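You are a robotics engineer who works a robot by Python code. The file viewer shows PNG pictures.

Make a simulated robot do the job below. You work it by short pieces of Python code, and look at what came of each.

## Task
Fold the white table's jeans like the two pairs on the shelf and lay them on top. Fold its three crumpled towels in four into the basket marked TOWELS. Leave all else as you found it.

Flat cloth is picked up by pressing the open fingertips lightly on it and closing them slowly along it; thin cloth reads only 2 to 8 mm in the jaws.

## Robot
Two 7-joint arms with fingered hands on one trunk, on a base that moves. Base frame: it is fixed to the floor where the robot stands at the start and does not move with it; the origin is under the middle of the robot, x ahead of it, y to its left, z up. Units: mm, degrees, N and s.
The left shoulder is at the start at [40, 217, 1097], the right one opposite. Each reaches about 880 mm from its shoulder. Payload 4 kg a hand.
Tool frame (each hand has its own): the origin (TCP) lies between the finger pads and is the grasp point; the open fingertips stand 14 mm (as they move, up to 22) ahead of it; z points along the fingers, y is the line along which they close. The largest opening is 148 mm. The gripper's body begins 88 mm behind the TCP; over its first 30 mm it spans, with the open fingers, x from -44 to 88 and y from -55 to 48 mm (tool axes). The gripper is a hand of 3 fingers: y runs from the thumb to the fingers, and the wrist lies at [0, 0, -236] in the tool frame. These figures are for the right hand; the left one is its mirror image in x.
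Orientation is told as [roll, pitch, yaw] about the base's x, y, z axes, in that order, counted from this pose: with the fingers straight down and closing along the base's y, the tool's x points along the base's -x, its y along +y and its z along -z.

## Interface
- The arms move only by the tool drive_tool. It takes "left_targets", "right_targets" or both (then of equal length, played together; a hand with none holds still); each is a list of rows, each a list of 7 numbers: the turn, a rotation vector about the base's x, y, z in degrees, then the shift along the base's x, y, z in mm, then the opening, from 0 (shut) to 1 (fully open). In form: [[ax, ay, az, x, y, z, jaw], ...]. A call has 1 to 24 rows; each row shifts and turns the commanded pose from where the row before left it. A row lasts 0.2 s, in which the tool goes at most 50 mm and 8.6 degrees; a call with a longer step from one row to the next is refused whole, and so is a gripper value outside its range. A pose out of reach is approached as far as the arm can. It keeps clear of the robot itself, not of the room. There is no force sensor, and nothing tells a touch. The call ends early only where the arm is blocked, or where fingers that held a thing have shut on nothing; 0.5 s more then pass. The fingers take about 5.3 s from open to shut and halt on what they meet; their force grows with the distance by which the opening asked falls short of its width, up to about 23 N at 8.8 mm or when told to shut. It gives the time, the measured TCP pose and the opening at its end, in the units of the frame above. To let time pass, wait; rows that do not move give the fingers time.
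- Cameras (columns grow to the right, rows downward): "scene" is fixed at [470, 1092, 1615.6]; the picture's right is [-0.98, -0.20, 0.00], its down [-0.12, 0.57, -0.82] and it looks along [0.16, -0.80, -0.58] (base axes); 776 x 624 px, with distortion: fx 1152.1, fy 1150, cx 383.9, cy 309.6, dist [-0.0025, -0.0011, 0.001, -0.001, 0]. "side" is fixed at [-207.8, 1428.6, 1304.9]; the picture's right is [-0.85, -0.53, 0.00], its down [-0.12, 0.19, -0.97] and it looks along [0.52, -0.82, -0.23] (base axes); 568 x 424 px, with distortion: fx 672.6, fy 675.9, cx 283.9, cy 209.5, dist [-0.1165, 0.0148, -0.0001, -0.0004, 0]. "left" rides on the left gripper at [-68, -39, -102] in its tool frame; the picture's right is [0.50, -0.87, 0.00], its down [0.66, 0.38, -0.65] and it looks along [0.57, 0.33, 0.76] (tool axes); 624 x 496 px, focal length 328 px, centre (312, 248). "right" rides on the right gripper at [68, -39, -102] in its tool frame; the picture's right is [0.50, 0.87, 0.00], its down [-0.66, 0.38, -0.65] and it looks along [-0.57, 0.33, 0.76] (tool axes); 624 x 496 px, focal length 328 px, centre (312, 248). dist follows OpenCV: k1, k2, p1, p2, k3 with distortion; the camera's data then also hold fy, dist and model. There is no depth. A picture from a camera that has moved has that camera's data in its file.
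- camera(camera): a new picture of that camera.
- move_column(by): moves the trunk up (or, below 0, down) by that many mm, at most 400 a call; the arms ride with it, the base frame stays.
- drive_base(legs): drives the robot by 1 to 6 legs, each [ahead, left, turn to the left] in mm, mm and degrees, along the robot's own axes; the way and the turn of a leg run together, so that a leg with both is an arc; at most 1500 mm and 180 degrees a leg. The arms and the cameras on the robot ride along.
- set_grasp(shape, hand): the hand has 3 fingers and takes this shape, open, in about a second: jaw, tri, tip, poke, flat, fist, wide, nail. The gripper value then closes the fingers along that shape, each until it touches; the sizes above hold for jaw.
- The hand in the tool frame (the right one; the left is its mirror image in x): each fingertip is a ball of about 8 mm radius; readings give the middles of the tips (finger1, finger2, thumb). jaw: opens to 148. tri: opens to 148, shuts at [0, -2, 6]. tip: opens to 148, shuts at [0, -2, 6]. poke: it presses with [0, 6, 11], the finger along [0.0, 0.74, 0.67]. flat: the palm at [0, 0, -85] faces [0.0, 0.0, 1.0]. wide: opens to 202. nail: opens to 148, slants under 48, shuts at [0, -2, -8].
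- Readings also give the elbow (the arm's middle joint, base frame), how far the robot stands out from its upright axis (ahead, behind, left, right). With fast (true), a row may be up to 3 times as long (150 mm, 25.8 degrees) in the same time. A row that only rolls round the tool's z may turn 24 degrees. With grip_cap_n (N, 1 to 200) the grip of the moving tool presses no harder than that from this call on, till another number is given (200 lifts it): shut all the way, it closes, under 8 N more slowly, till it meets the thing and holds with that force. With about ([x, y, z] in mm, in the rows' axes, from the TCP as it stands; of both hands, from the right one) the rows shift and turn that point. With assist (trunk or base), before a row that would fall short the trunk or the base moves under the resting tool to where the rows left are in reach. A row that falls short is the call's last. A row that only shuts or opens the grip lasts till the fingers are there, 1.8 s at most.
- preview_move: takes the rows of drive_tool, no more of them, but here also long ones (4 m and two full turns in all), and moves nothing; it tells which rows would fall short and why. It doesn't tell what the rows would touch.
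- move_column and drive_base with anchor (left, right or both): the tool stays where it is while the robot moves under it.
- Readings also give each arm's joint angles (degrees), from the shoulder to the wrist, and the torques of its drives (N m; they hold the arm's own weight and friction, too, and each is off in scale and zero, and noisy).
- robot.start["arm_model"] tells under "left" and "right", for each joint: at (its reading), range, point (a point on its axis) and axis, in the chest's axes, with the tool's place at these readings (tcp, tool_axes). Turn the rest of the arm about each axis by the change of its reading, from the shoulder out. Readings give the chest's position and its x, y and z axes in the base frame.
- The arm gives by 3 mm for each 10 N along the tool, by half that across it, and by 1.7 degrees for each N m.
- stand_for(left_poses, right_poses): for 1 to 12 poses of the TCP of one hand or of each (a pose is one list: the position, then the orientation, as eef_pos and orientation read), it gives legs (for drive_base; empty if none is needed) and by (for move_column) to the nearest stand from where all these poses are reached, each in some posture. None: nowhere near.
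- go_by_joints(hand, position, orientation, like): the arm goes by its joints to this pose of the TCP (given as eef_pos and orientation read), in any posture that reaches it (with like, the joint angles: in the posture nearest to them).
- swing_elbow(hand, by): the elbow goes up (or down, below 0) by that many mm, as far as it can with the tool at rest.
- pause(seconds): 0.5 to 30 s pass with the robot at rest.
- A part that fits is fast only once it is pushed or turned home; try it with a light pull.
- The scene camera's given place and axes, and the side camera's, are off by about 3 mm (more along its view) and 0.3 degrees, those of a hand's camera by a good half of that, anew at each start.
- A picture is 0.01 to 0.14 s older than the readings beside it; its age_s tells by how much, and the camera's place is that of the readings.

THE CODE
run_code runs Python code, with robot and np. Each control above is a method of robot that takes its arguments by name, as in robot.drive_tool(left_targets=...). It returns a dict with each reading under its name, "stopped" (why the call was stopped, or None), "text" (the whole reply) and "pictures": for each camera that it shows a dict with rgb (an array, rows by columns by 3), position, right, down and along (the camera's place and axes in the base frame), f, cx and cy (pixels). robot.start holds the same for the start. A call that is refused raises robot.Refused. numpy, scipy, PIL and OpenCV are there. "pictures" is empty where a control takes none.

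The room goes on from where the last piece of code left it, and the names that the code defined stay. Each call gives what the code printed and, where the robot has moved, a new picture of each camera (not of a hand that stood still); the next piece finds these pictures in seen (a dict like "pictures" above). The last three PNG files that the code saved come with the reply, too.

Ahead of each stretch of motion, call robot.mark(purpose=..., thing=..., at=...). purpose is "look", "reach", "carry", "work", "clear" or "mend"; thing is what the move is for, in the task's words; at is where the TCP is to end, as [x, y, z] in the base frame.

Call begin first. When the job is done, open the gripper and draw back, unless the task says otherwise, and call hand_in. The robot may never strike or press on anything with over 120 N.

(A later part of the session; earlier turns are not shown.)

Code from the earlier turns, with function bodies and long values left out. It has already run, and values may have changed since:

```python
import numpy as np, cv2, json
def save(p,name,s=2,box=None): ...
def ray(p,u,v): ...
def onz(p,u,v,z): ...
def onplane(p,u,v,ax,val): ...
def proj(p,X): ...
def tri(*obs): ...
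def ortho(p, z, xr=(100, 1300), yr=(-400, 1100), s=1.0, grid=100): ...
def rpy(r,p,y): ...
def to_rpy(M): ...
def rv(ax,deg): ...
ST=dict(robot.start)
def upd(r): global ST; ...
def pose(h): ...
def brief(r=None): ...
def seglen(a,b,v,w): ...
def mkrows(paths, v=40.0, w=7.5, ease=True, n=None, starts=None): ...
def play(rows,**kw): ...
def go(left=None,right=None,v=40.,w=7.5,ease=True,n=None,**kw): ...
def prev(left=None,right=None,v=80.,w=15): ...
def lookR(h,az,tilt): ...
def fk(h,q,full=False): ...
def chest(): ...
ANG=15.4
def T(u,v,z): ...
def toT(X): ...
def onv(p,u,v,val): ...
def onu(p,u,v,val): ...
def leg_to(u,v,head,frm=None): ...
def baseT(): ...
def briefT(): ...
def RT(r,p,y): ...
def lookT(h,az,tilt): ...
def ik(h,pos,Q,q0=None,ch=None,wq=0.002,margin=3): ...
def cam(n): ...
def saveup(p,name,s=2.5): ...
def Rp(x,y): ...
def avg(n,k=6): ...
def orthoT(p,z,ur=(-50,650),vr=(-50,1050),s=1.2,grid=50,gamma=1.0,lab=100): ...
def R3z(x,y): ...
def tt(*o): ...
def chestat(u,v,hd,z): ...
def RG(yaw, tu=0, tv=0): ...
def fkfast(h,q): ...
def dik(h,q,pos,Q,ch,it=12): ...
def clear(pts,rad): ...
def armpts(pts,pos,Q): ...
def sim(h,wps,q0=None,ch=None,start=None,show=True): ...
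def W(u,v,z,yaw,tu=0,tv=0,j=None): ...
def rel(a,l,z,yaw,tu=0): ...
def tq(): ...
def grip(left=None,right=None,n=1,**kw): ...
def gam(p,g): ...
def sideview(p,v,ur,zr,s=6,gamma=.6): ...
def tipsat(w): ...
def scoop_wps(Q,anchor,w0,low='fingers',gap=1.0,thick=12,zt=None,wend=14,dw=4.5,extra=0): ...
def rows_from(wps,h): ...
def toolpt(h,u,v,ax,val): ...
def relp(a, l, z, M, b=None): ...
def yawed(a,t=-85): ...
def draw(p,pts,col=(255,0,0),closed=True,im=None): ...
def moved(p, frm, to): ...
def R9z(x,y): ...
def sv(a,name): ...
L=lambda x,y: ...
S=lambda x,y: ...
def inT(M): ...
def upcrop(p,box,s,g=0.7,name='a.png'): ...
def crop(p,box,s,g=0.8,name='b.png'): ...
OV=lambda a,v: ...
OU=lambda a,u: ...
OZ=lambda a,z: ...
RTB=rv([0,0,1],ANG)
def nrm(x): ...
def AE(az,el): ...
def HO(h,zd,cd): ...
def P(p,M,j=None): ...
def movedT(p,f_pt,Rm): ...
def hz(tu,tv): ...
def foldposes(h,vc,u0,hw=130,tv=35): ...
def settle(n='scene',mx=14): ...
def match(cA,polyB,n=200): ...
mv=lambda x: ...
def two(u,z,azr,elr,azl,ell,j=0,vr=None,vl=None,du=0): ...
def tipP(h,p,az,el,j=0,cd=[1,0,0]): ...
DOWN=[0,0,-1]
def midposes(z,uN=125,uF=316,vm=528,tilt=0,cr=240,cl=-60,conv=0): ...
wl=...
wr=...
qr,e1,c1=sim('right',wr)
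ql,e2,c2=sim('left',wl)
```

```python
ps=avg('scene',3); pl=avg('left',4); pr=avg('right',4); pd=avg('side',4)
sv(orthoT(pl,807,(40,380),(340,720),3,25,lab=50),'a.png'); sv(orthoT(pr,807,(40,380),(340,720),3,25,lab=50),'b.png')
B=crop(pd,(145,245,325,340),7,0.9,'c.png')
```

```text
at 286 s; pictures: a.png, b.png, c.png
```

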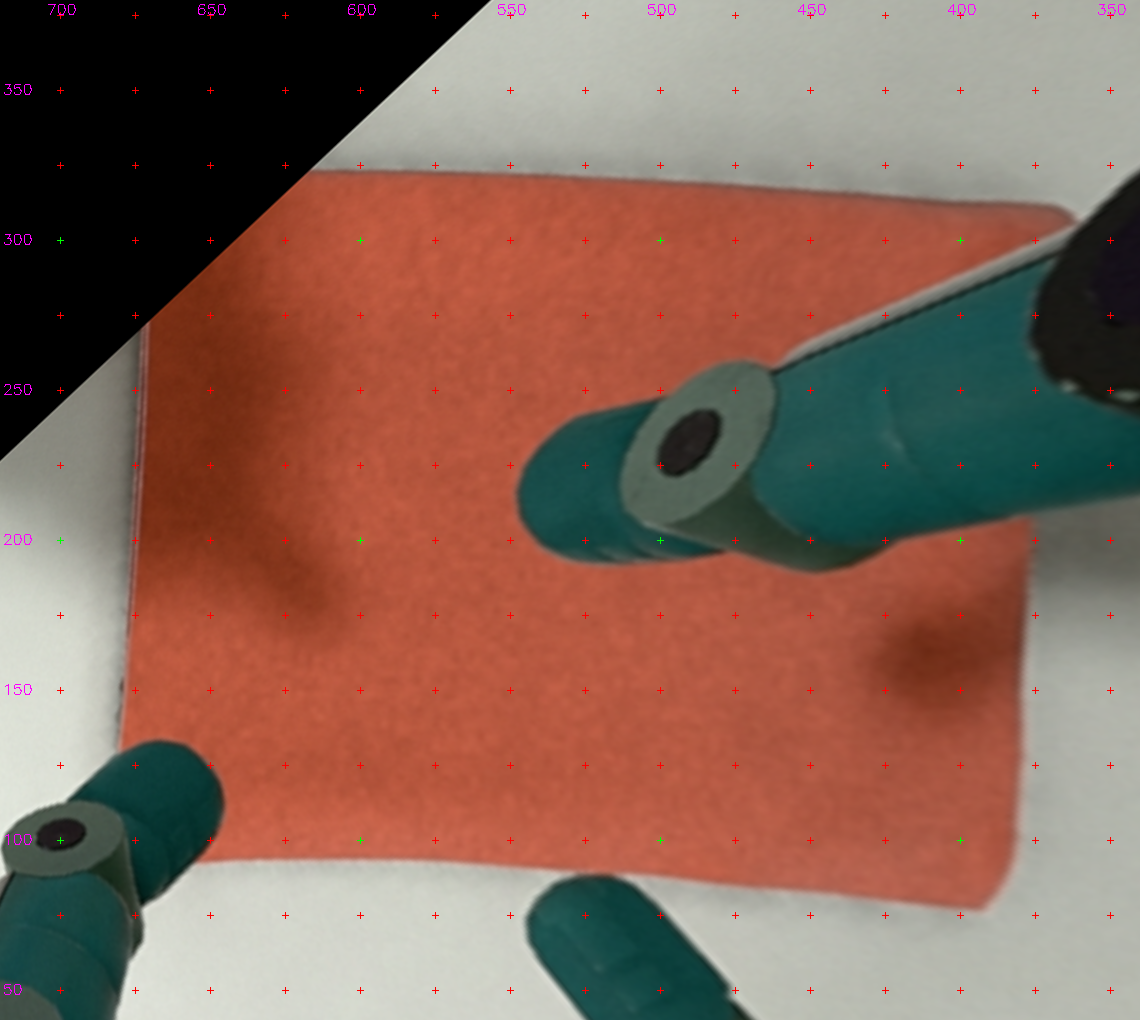

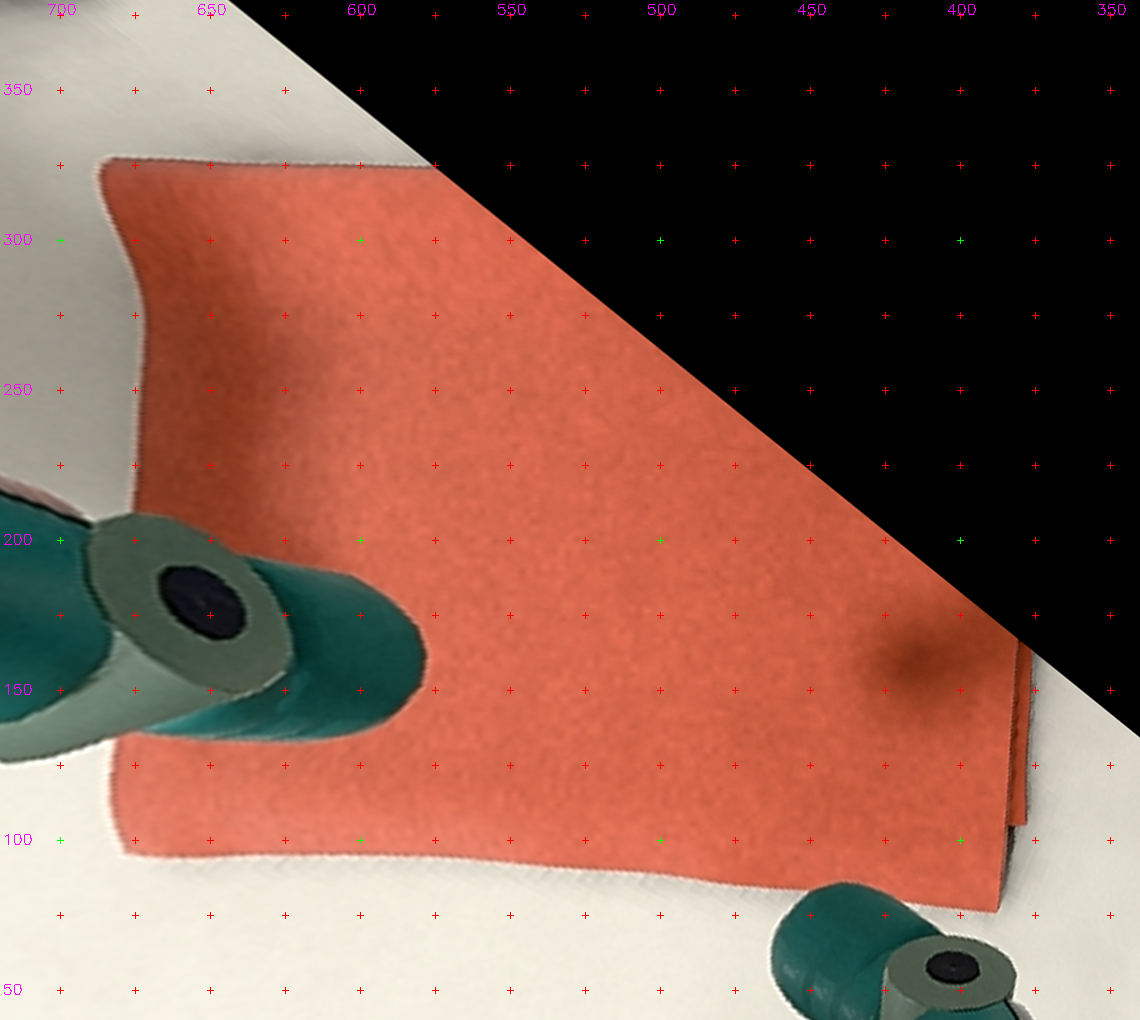

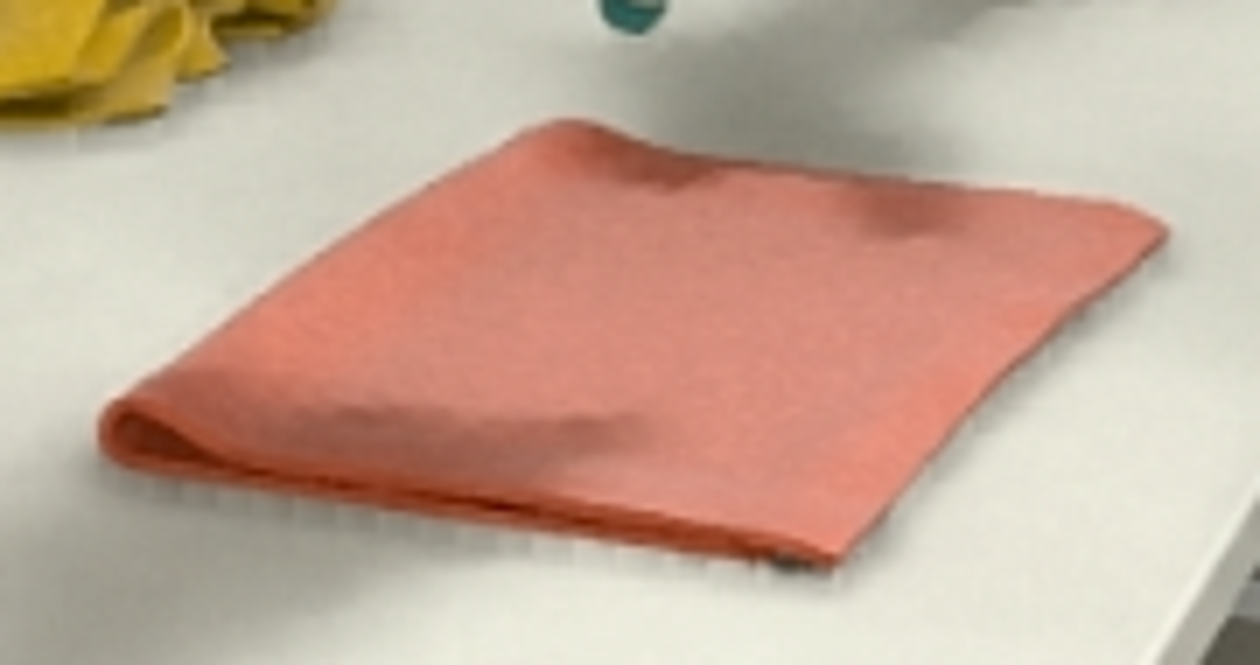

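```python
robot.mark(purpose='reach',thing='middle of the orange towel',at=list(T(310,523,850)))
lg=leg_to(-292,720,ANG-30); print(lg)
upd(robot.drive_base(legs=[lg])); briefT()
th=-2
def MP(h,uv,z,j,th=th):
    cd=AE(240+th,0) if h=='right' else AE(180+th,0)
    return P((uv[0],uv[1],z),HO(h,DOWN,cd),j)
j0=66/148
wl=[P((260,540,930),HO('left',hz(6,-4),AE(120,0)),j0),MP('left',(310.5,522.6),860,j0)]
wr=[P((70,470,930),HO('right',hz(4,6),AE(262,0)),j0),MP('right',(104.5,530),860,j0)]
qr,e1,c1=sim('right',wr); ql,e2,c2=sim('left',wl)
print(prev(left=wl,right=wr))
```

```text
[-12.721186272548685, 146.9940793496224, -30.099999999999994]
left T [153.4 562.2 975.4] rpyT [-22.1  -1.2  43.2] open 58.9 elbowT [ 198.3  882.  1174. ] q [109.2, 32.1, -87.4, 121.5, 122.0, -104.9, -74.2]
right T [  8.3 366.3 974.6] rpyT [-19.3 -10.9  82.1] open 59.8 elbowT [-275.3  156.7 1117. ] q [99.7, 50.4, -74.7, 125.5, -113.9, 102.6, 25.8]
baseT [-293.5  713.9  -29.3] chest z 1065.3 t 288.0 stopped None
   right [ 70. 470. 930.] q [  97.   23.  -81.  107. -117.  113.   57.] err 0.0 elb [-123.  235. 1112.] (168, 'up1')
   right [105. 530. 860.] q [  91.    9.  -86.   98. -127.  116.   84.] err 0.0 elb [ -59.  305. 1074.] (136, 'table')
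   left [260. 540. 930.] q [ 112.   24. -109.   85.  133.  -94.   -5.] err 0.0 elb [ 188.  831. 1189.] (205, 'table')
   left [310. 523. 860.] q [ 106.   14. -122.   60.  145.  -90.   32.] err 0.0 elb [ 183.  764. 1153.] (136, 'table')
every row is in reach
left fingertips at the last pose, as now bent (base frame): [[690.0, 319.0, 854.0], [738.0, 364.0, 854.0], [674.0, 383.0, 854.0]]
right fingertips at the last pose, as now bent (base frame): [[462.0, 299.0, 855.0], [510.0, 343.0, 855.0], [525.0, 281.0, 855.0]]
{'stopped': None, 'text': 'every row is in reach\nleft fingertips at the last pose, as now bent (base frame): [[690.0, 319.0, 854.0], [738.0, 364.0, 854.0], [674.0, 383.0, 854.0]]\nright fingertips at the last pose, as now bent (base frame): [[462.0, 299.0, 855.0], [510.0, 343.0, 855.0], [525.0, 281.0, 855.0]]', 'every row is in reach': '', 'left fingertips at the last pose, as now bent (base frame)': [[690.0, 319.0, 854.0], [738.0, 364.0, 854.0], [674.0, 383.0, 854.0]], 'right fingertips at the last pose, as now bent (base frame)': [[462.0, 299.0, 855.0], [510.0, 343.0, 855.0], [525.0, 281.0, 855.0]], 'pictures': {}}
at 288 s; pictures: scene, right, left, side
```

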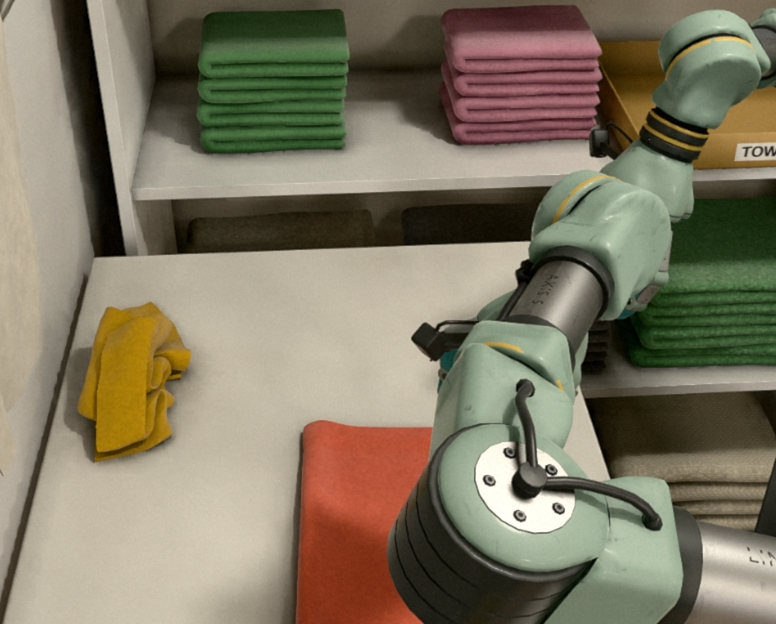

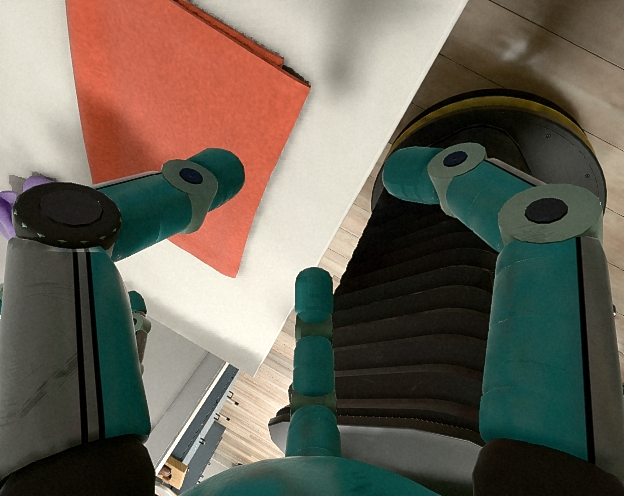

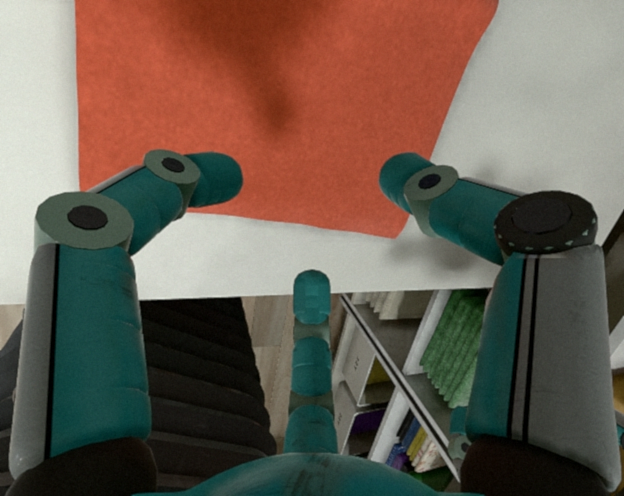

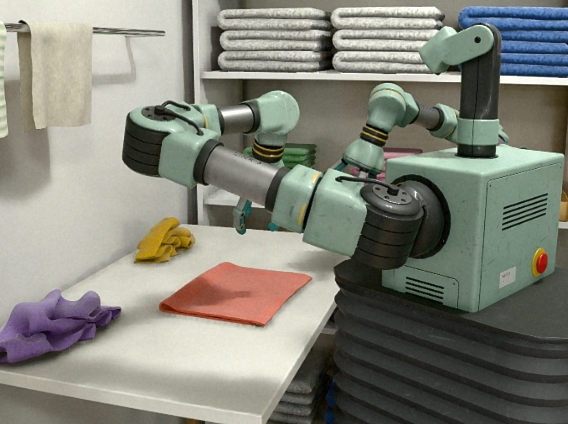

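```python
pr=seen['right']; print(OZ((pr,310,87),804),OZ((pr,283,59),802),OZ((pr,236,277),804))
wl=[P((260,540,930),HO('left',hz(6,-4),AE(120,0)),j0),MP('left',(310.5,522.6),850,j0)]
wr=[P((70,470,930),HO('right',hz(4,6),AE(262,0)),j0),MP('right',(100,530),865,j0)]
r=go(left=wl,right=wr,v=35,w=7.5)
r=go(left=[MP('left',(310.5,522.6),825,j0)],v=8)
robot.mark(purpose='mend',thing='top layer of the orange towel',at=list(T(334.5,521.8,825)))
r=go(left=[MP('left',(334.5,521.8),826,j0)],v=5); briefT()
pr=avg('right',3); pl=avg('left',3); pd=avg('side',3)
sv(orthoT(pr,806,(40,300),(420,720),3,25,lab=50),'b.png')
B=crop(pd,(145,245,325,340),7,0.9,'c.png')
```

```text
[ 76. 388. 804.] [105. 380. 802.] [ 93. 678. 804.]
left T [335.5 521.4 826.6] rpyT [   0.2    0.1 -152. ] open 65.0 elbowT [ 188.6  760.2 1117. ] q [100.1, 13.2, -116.5, 53.7, 139.6, -91.5, 30.2]
right T [ 99.3 530.7 865.7] rpyT [-0.1  0.1 28.2] open 66.2 elbowT [ -61.7  303.3 1081. ] q [91.9, 9.6, -85.3, 101.0, -126.4, 116.2, 85.2]
baseT [-293.3  714.   -29.3] chest z 1066.0 t 297.3 stopped None
at 297 s; pictures: scene, right, left, side, b.png, c.png
```

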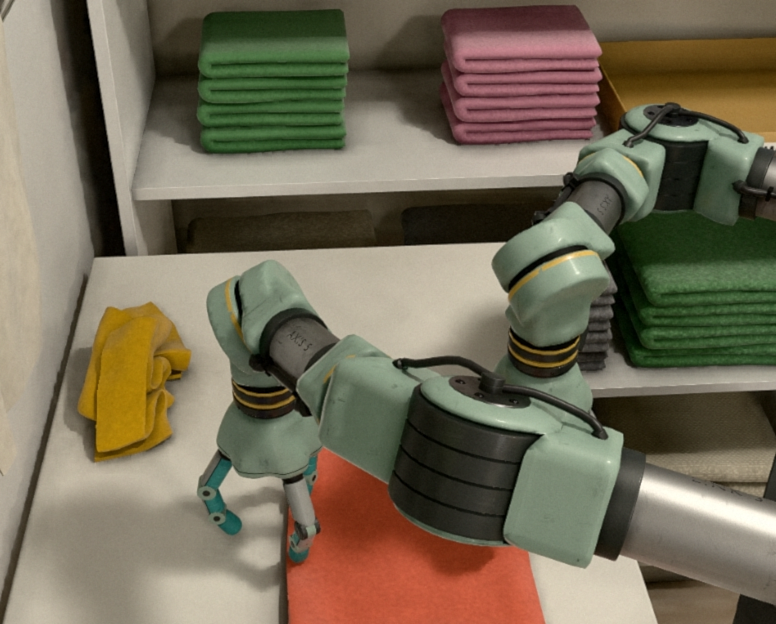

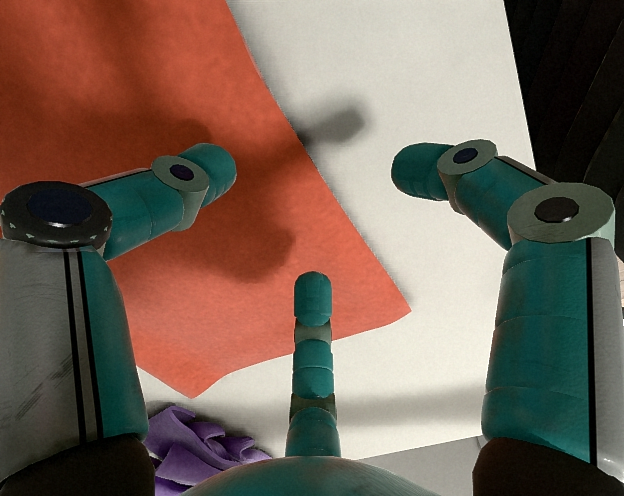

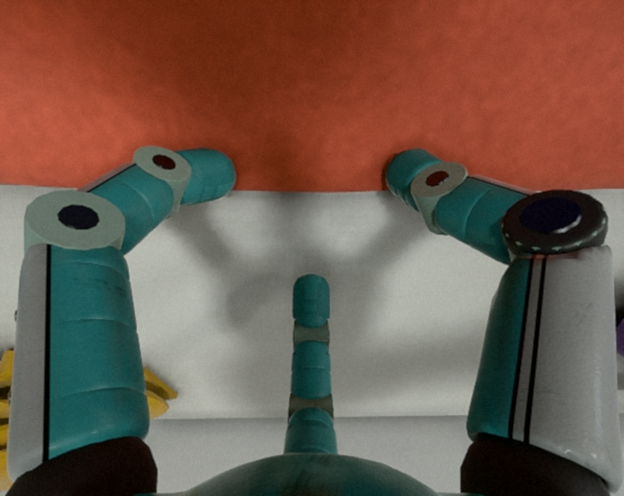

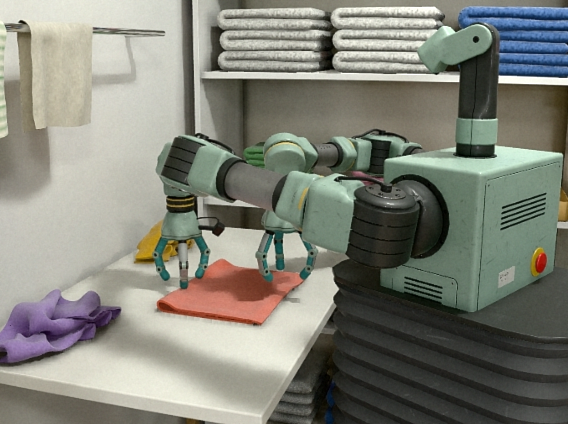

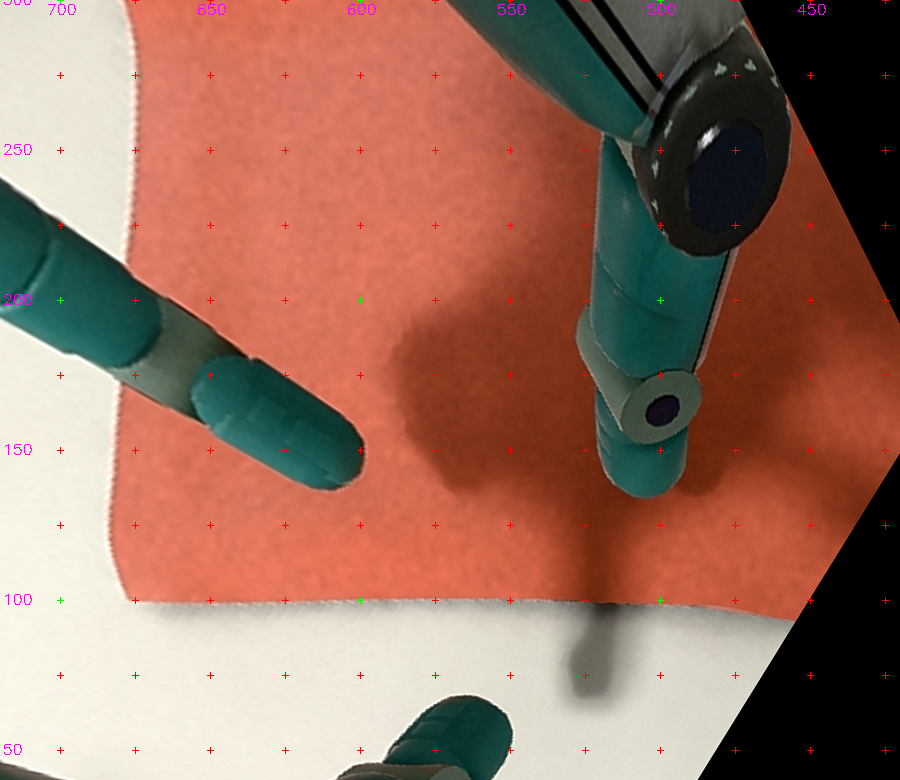

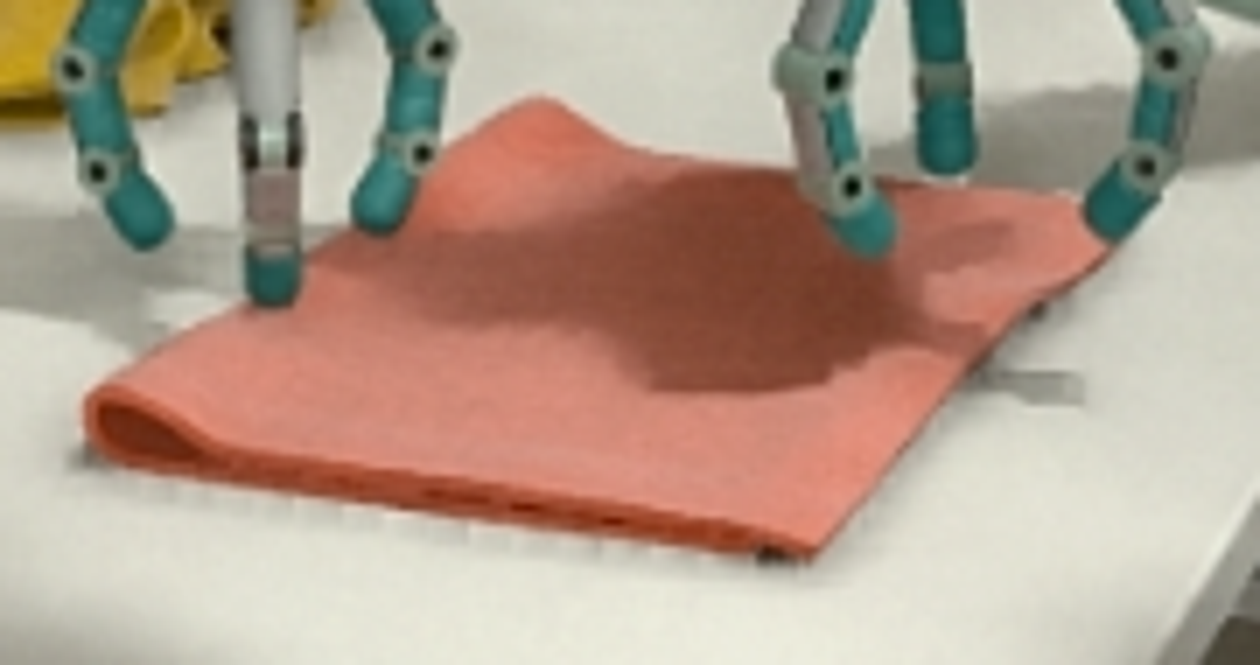

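```python
QR=RG(90,7,0); QL=RG(90,7,0)
jw=48/148
wl=[P((290,570,880),HO('left',DOWN,AE(145,0)),0.4),P((170,650,890),HO('left',hz(4,0),AE(90,0)),0.35),P((102,654,862),QL,jw)]
wr=[P((97,490,875),HO('right',hz(2,0),AE(258,0)),0.4),P((92,440,872),HO('right',hz(4,0),AE(280,0)),0.35),P((88,410,862),QR,jw)]
qr,e1,c1=sim('right',wr); ql,e2,c2=sim('left',wl)
if max(e1,e2)<3 and min(c1[0],c2[0])>25:
    robot.mark(purpose='mend',thing='corners of the orange towel',at=list(T(102,654,862)))
    r=go(left=wl,right=wr,v=35,w=7.5); briefT()
    pr=avg('right',3); pl=avg('left',3)
    sv(orthoT(pr,804,(50,200),(340,490),6,25,lab=25),'b.png'); sv(orthoT(pl,804,(50,200),(570,720),6,25,lab=25),'a.png')
```

```text
right [ 97. 490. 875.] q [  94.   16.  -88.  102. -123.  112.   63.] err 0.0 elb [ -85.  271. 1096.] (147, 'table')
   right [ 92. 440. 872.] q [  96.   23.  -91.  105. -121.  106.   39.] err 0.0 elb [-118.  238. 1104.] (148, 'table')
   right [ 88. 410. 862.] q [  97.   28.  -94.  107. -121.  100.   19.] err 0.0 elb [-143.  217. 1104.] (137, 'table')
   left [290. 570. 880.] q [ 107.   25. -111.   77.  137.  -96.   11.] err 0.0 elb [ 201.  832. 1154.] (116, 'table')
   left [170. 650. 890.] q [ 109.   39. -104.  118.  129. -100.  -13.] err 0.0 elb [ 202.  923. 1159.] (157, 'table')
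   left [102. 654. 862.] q [ 105.   35. -101.  133.  123. -101.  -23.] err 0.0 elb [ 208.  895. 1141.] (137, 'table')
STOPPED stopped in row 4 (left hand): the held thing left the tool; the commanded pose is now the measured one
left T [303.5 555.4 863.9] rpyT [   0.4    0.2 -175.1] open 57.9 elbowT [ 197.7  815.8 1150. ] q [105.8, 21.9, -113.7, 72.4, 137.0, -92.8, 17.5]
right T [ 97.2 502.6 871.5] rpyT [-0.9 -1.  41.8] open 58.2 elbowT [ -78.2  280.9 1092. ] q [93.9, 13.9, -86.8, 102.8, -124.0, 113.1, 70.8]
baseT [-293.3  714.   -29.3] chest z 1065.2 t 298.4 stopped stopped in row 4 (left hand): the held thing left the tool; the commanded pose is now the measured one
at 298 s; pictures: scene, right, left, side, b.png, a.png
```

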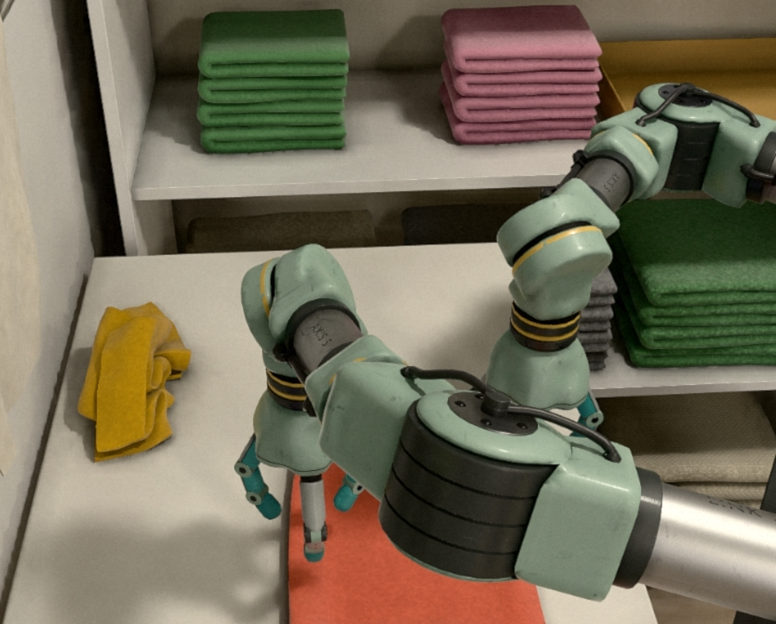

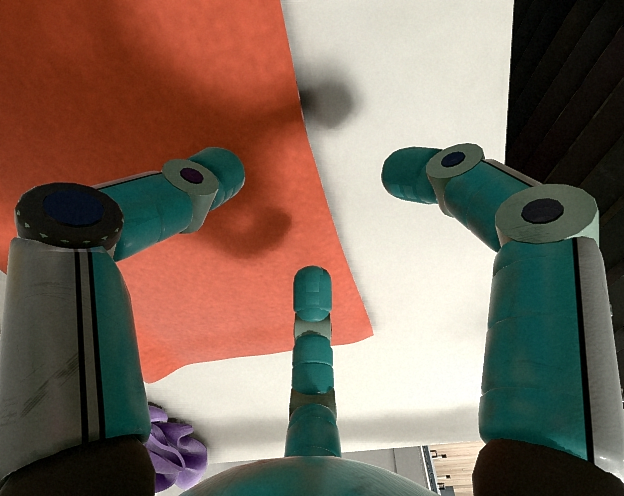

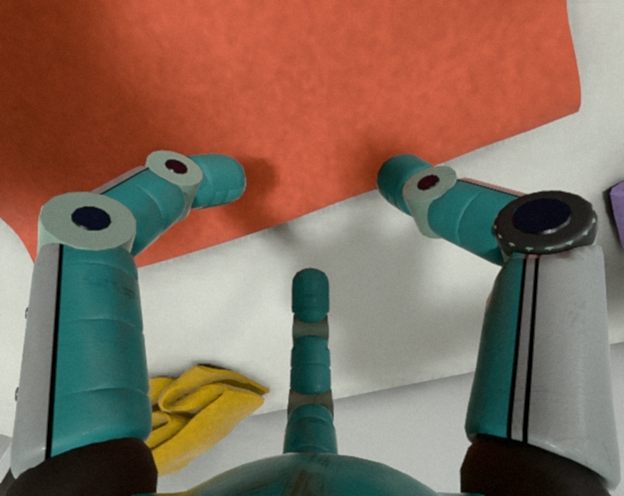

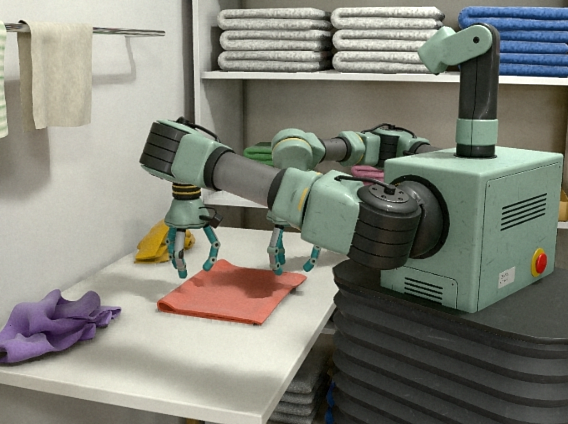

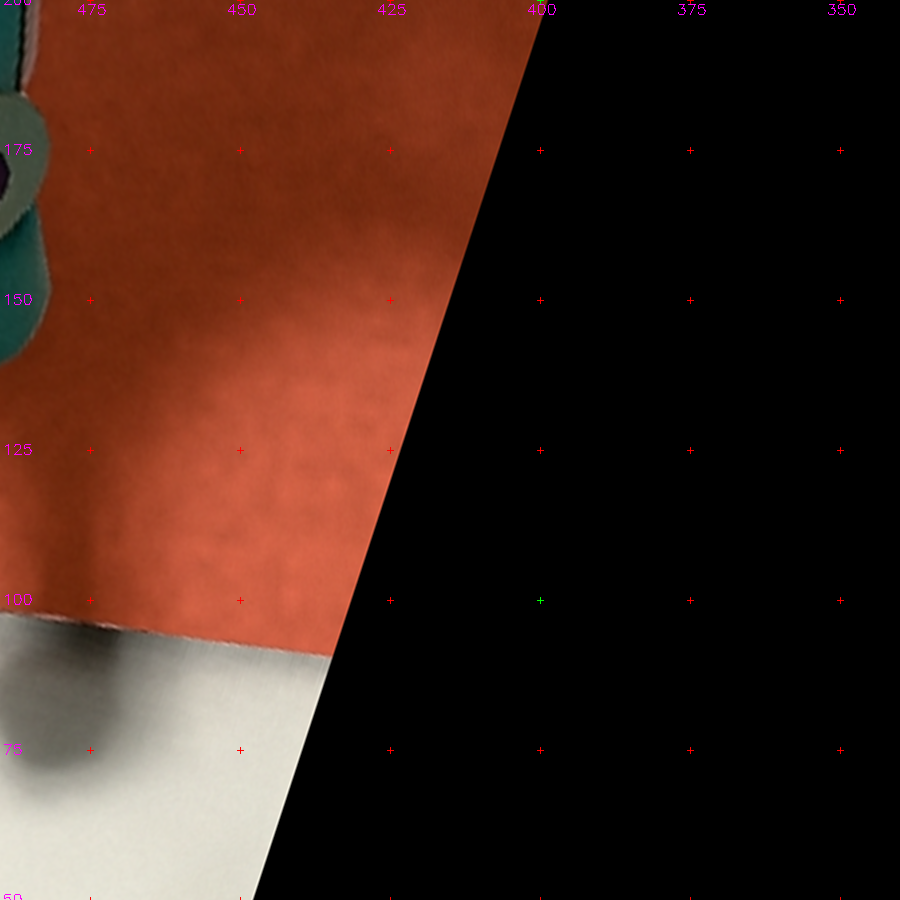

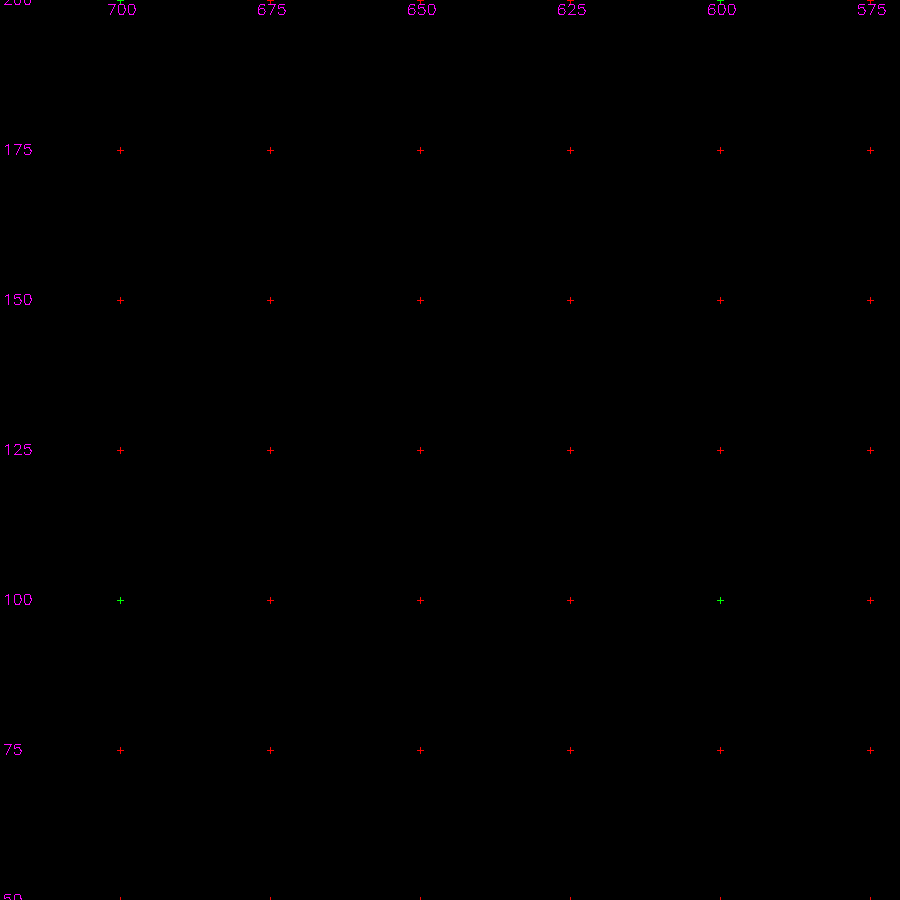

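```python
wl=wl[1:]; wr=wr[1:]
r=go(left=wl,right=wr,v=35,w=7.5); briefT()
pr=avg('right',3); pl=avg('left',3)
sv(orthoT(pr,804,(50,200),(340,490),6,25,lab=25),'b.png'); sv(orthoT(pl,804,(50,200),(570,720),6,25,lab=25),'a.png')
```

```text
left T [101.6 654.6 861.8] rpyT [-6.8  0.1 90. ] open 48.6 elbowT [ 205.5  896.6 1146. ] q [105.8, 34.8, -101.9, 133.4, 122.7, -100.2, -22.3]
right T [ 88.1 409.6 862.6] rpyT [-6.8 -0.2 89.7] open 47.0 elbowT [-145.5  217.4 1107. ] q [97.4, 28.3, -93.8, 108.1, -120.2, 100.2, 19.9]
baseT [-293.3  714.   -29.3] chest z 1065.3 t 301.8 stopped None
at 302 s; pictures: scene, right, left, side, b.png, a.png
```

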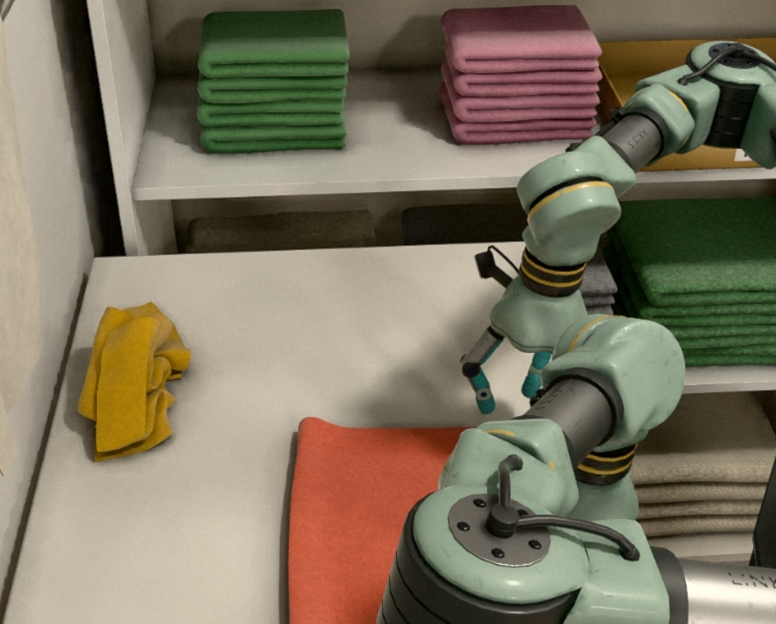

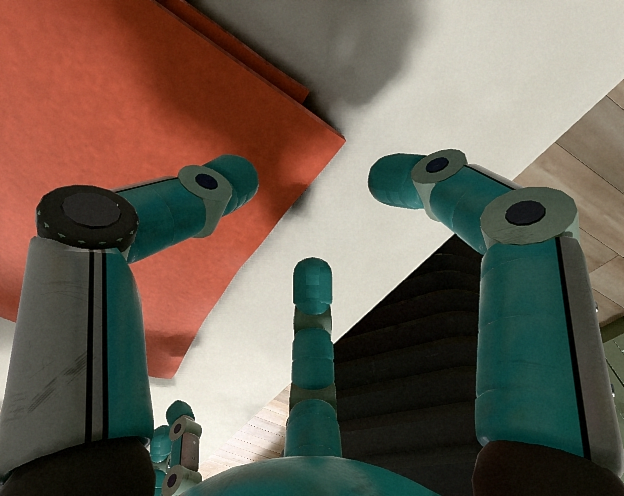

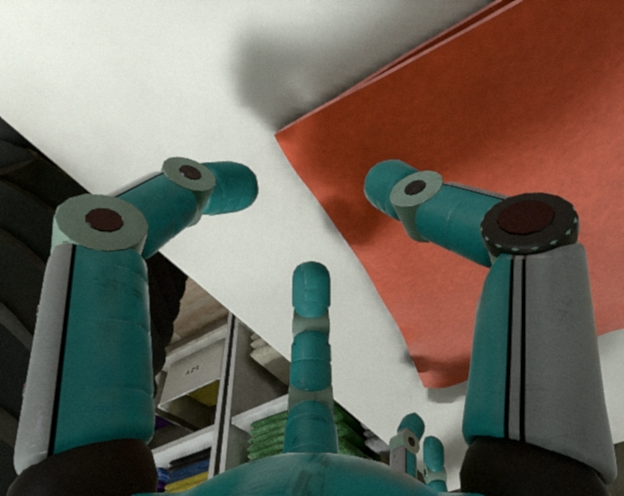

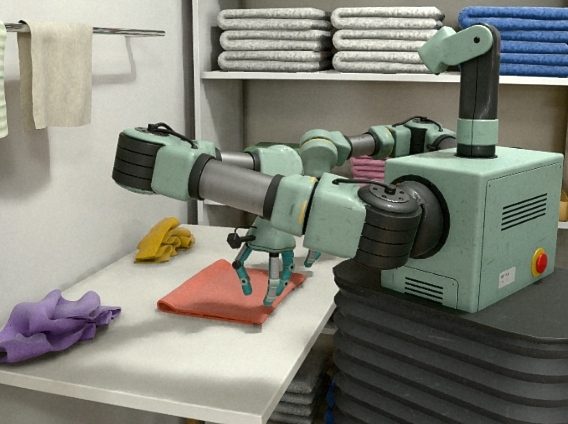

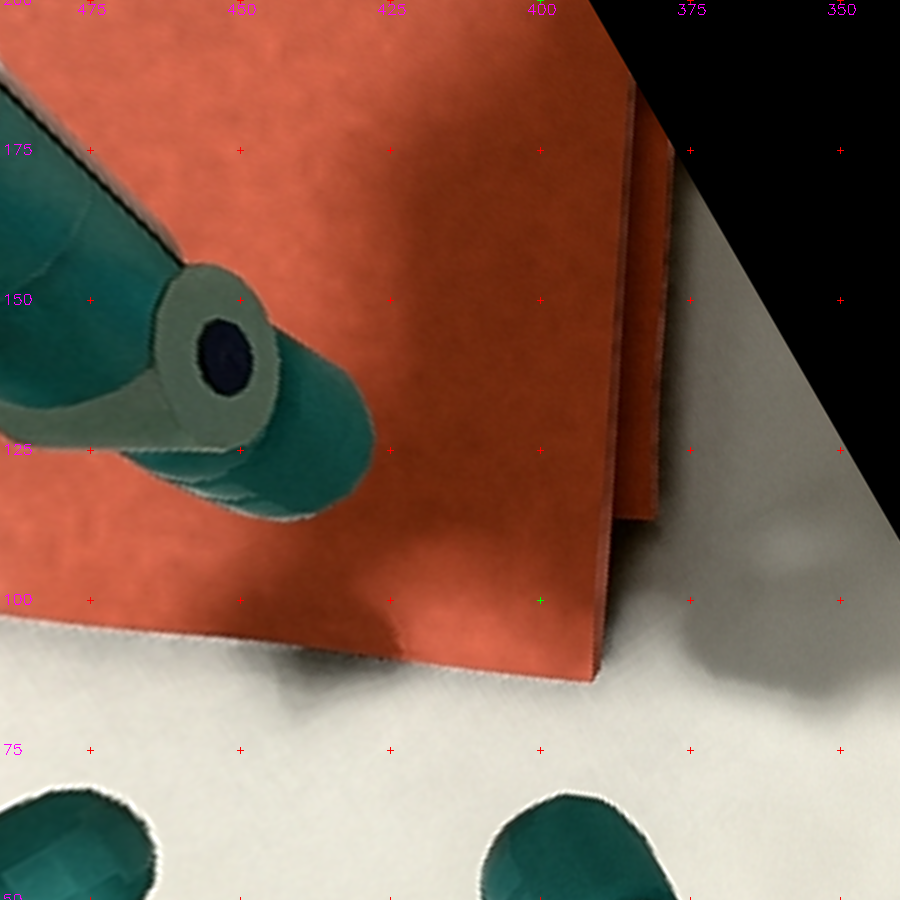

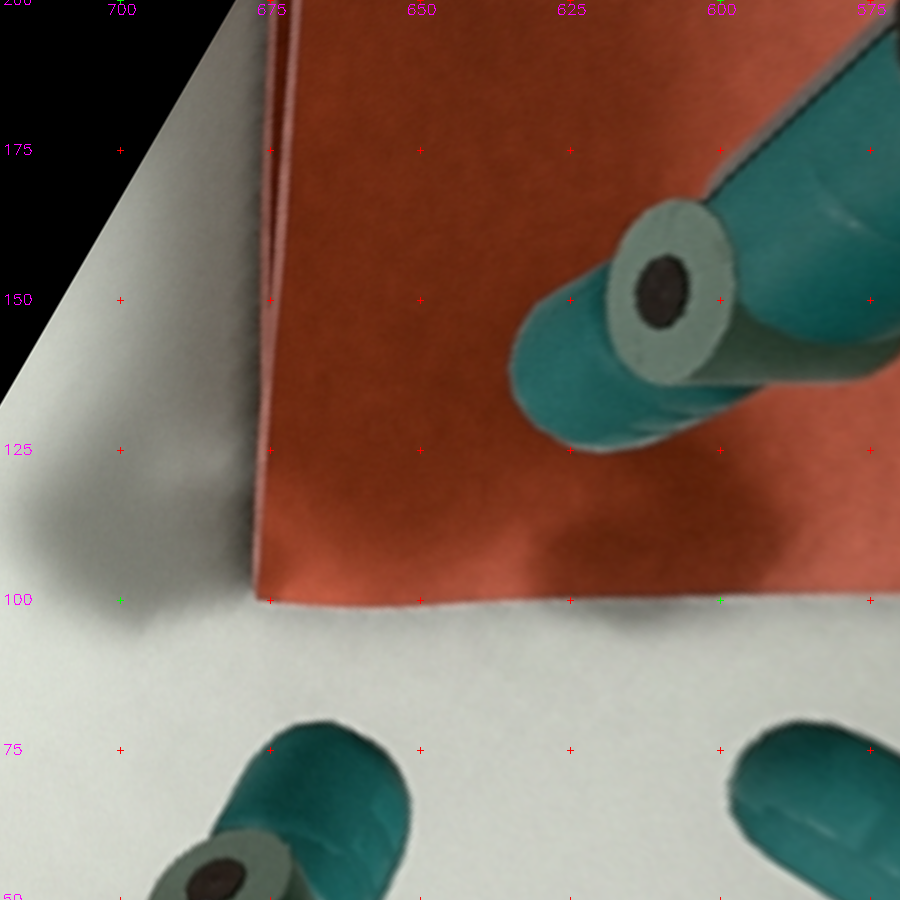

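```python
def anch(Q,ball,w,fd=(0,-1,0)):
    r_=8+max(w,0)/2
    return (T(*ball)-Q@(np.array(fd,float)*r_+[0,0,6]),Q,max(w,0)/148)
aR=np.array([124,412,813.]); aL=np.array([132.5,654,813.])
r=go(left=[anch(QL,aL,48)],right=[anch(QR,aR,48)],v=12)
ws=[44,39,34,29,24,19,14,10]
rl=rows_from([anch(QL,aL,w) for w in ws],'left'); rr=rows_from([anch(QR,aR,w) for w in ws],'right')
print(np.round(rl,2)[:3])
upd(robot.drive_tool(left_targets=[list(map(float,x)) for x in rl],right_targets=[list(map(float,x)) for x in rr]))
grip(left=0.0,right=0.0,n=1); briefT(); print(ST['left_fingertips'],ST['right_fingertips'])
```

```text
[[-0.   0.4 -0.1  1.6  0.9 -1.8  0.3]
 [ 0.   0.   0.   2.4  0.7  0.3  0.3]
 [ 0.   0.   0.   2.4  0.7  0.3  0.2]]
left T [118.5 653.7 816.9] rpyT [-6.9  0.1 90. ] open 12.8 elbowT [ 212.6  899.9 1107. ] q [98.8, 35.9, -103.8, 130.8, 114.2, -99.4, -25.0]
right T [110.2 412.8 816.5] rpyT [-6.8 -0.2 90.2] open 22.4 elbowT [-129.   228.4 1077. ] q [92.3, 25.3, -95.8, 102.8, -123.2, 96.0, 19.4]
baseT [-293.3  714.   -29.3] chest z 1065.3 t 306.2 stopped None
[[-4.1, 4.4, 2.7], [5.5, 6.2, 2.7], [0.4, -9.4, 3.8]] [[8.6, 3.2, 0.5], [-9.8, 5.3, 1.3], [0.0, -12.2, 2.5]]
at 306 s; pictures: scene, right, left, side
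```

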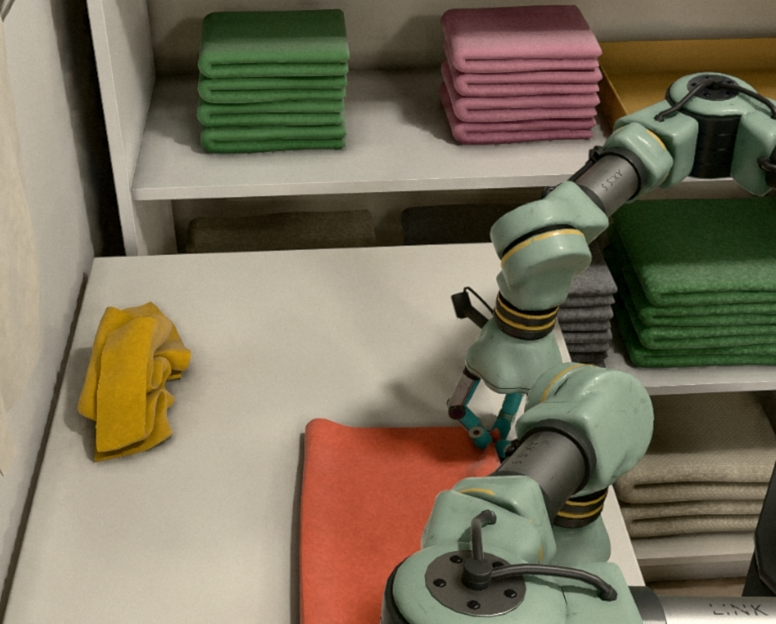

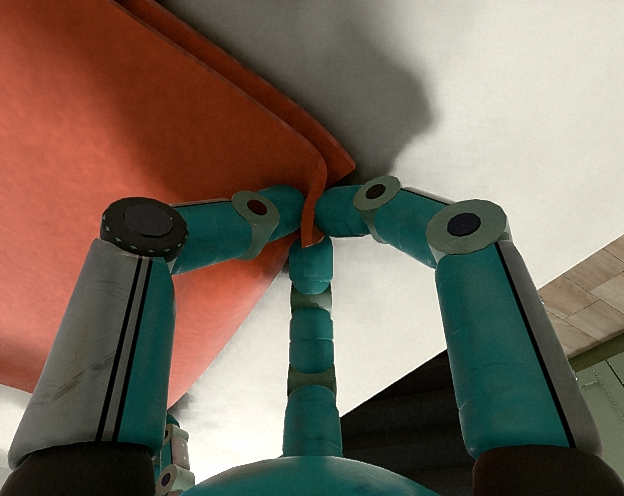

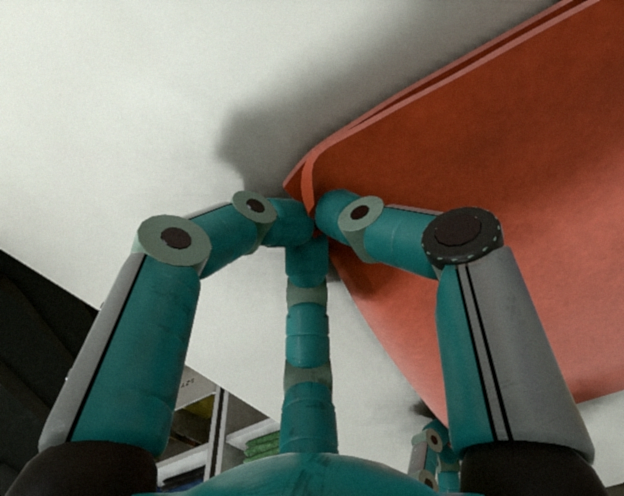

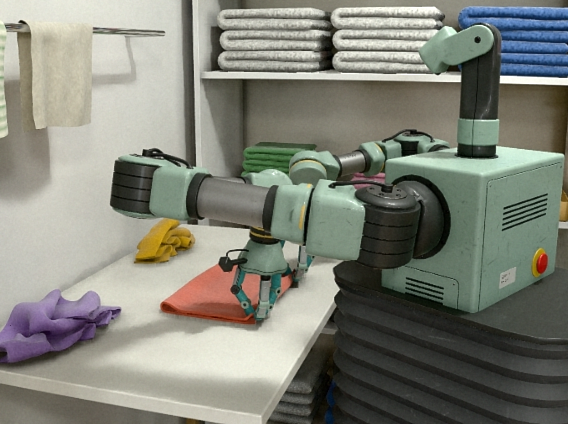

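```python
robot.mark(purpose='mend',thing='top layer of the orange towel',at=list(T(190,654,945)))
wl=[P((123,654,845),QL,0),P((150,654,900),RG(90,12,0),0),P((190,654,945),RG(90,15,0),0)]
wr=[P((115,411,845),QR,0),P((142,409,900),RG(90,12,0),0),P((182,407,945),RG(90,15,0),0)]
qr,e1,c1=sim('right',wr,show=False); ql,e2,c2=sim('left',wl,show=False); print(e1,e2,c1,c2)
if max(e1,e2)<3:
    r=go(left=wl,right=wr,v=20,w=6); briefT(); print(ST['left_fingertips'],ST['right_fingertips'])
    pr=avg('right',3); pl=avg('left',3)
    sv(orthoT(pr,803,(50,250),(340,540),4.5,25,lab=25),'b.png'); sv(orthoT(pl,803,(50,250),(520,720),4.5,25,lab=25),'a.png')
```

```text
0.005957239420957855 0.005344820846365627 (120, 'table') (120, 'table')
left T [190.8 654.7 944.4] rpyT [-14.7   0.   89.9] open 12.8 elbowT [ 189.2  928.1 1194. ] q [115.9, 38.4, -101.5, 121.1, 130.3, -108.1, -35.7]
right T [183.3 407.9 943.3] rpyT [-15.   -0.1  90.2] open 20.2 elbowT [-113.6  254.3 1148. ] q [103.5, 20.4, -90.8, 89.4, -117.4, 98.9, 9.8]
baseT [-293.4  714.1  -29.3] chest z 1065.3 t 308.5 stopped None
[[-4.1, 4.4, 2.7], [6.5, 4.9, 2.8], [0.4, -9.4, 3.8]] [[8.0, 2.2, 1.3], [-10.9, 3.5, 2.4], [-0.6, -12.1, 3.4]]
at 309 s; pictures: scene, right, left, side, b.png, a.png
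```

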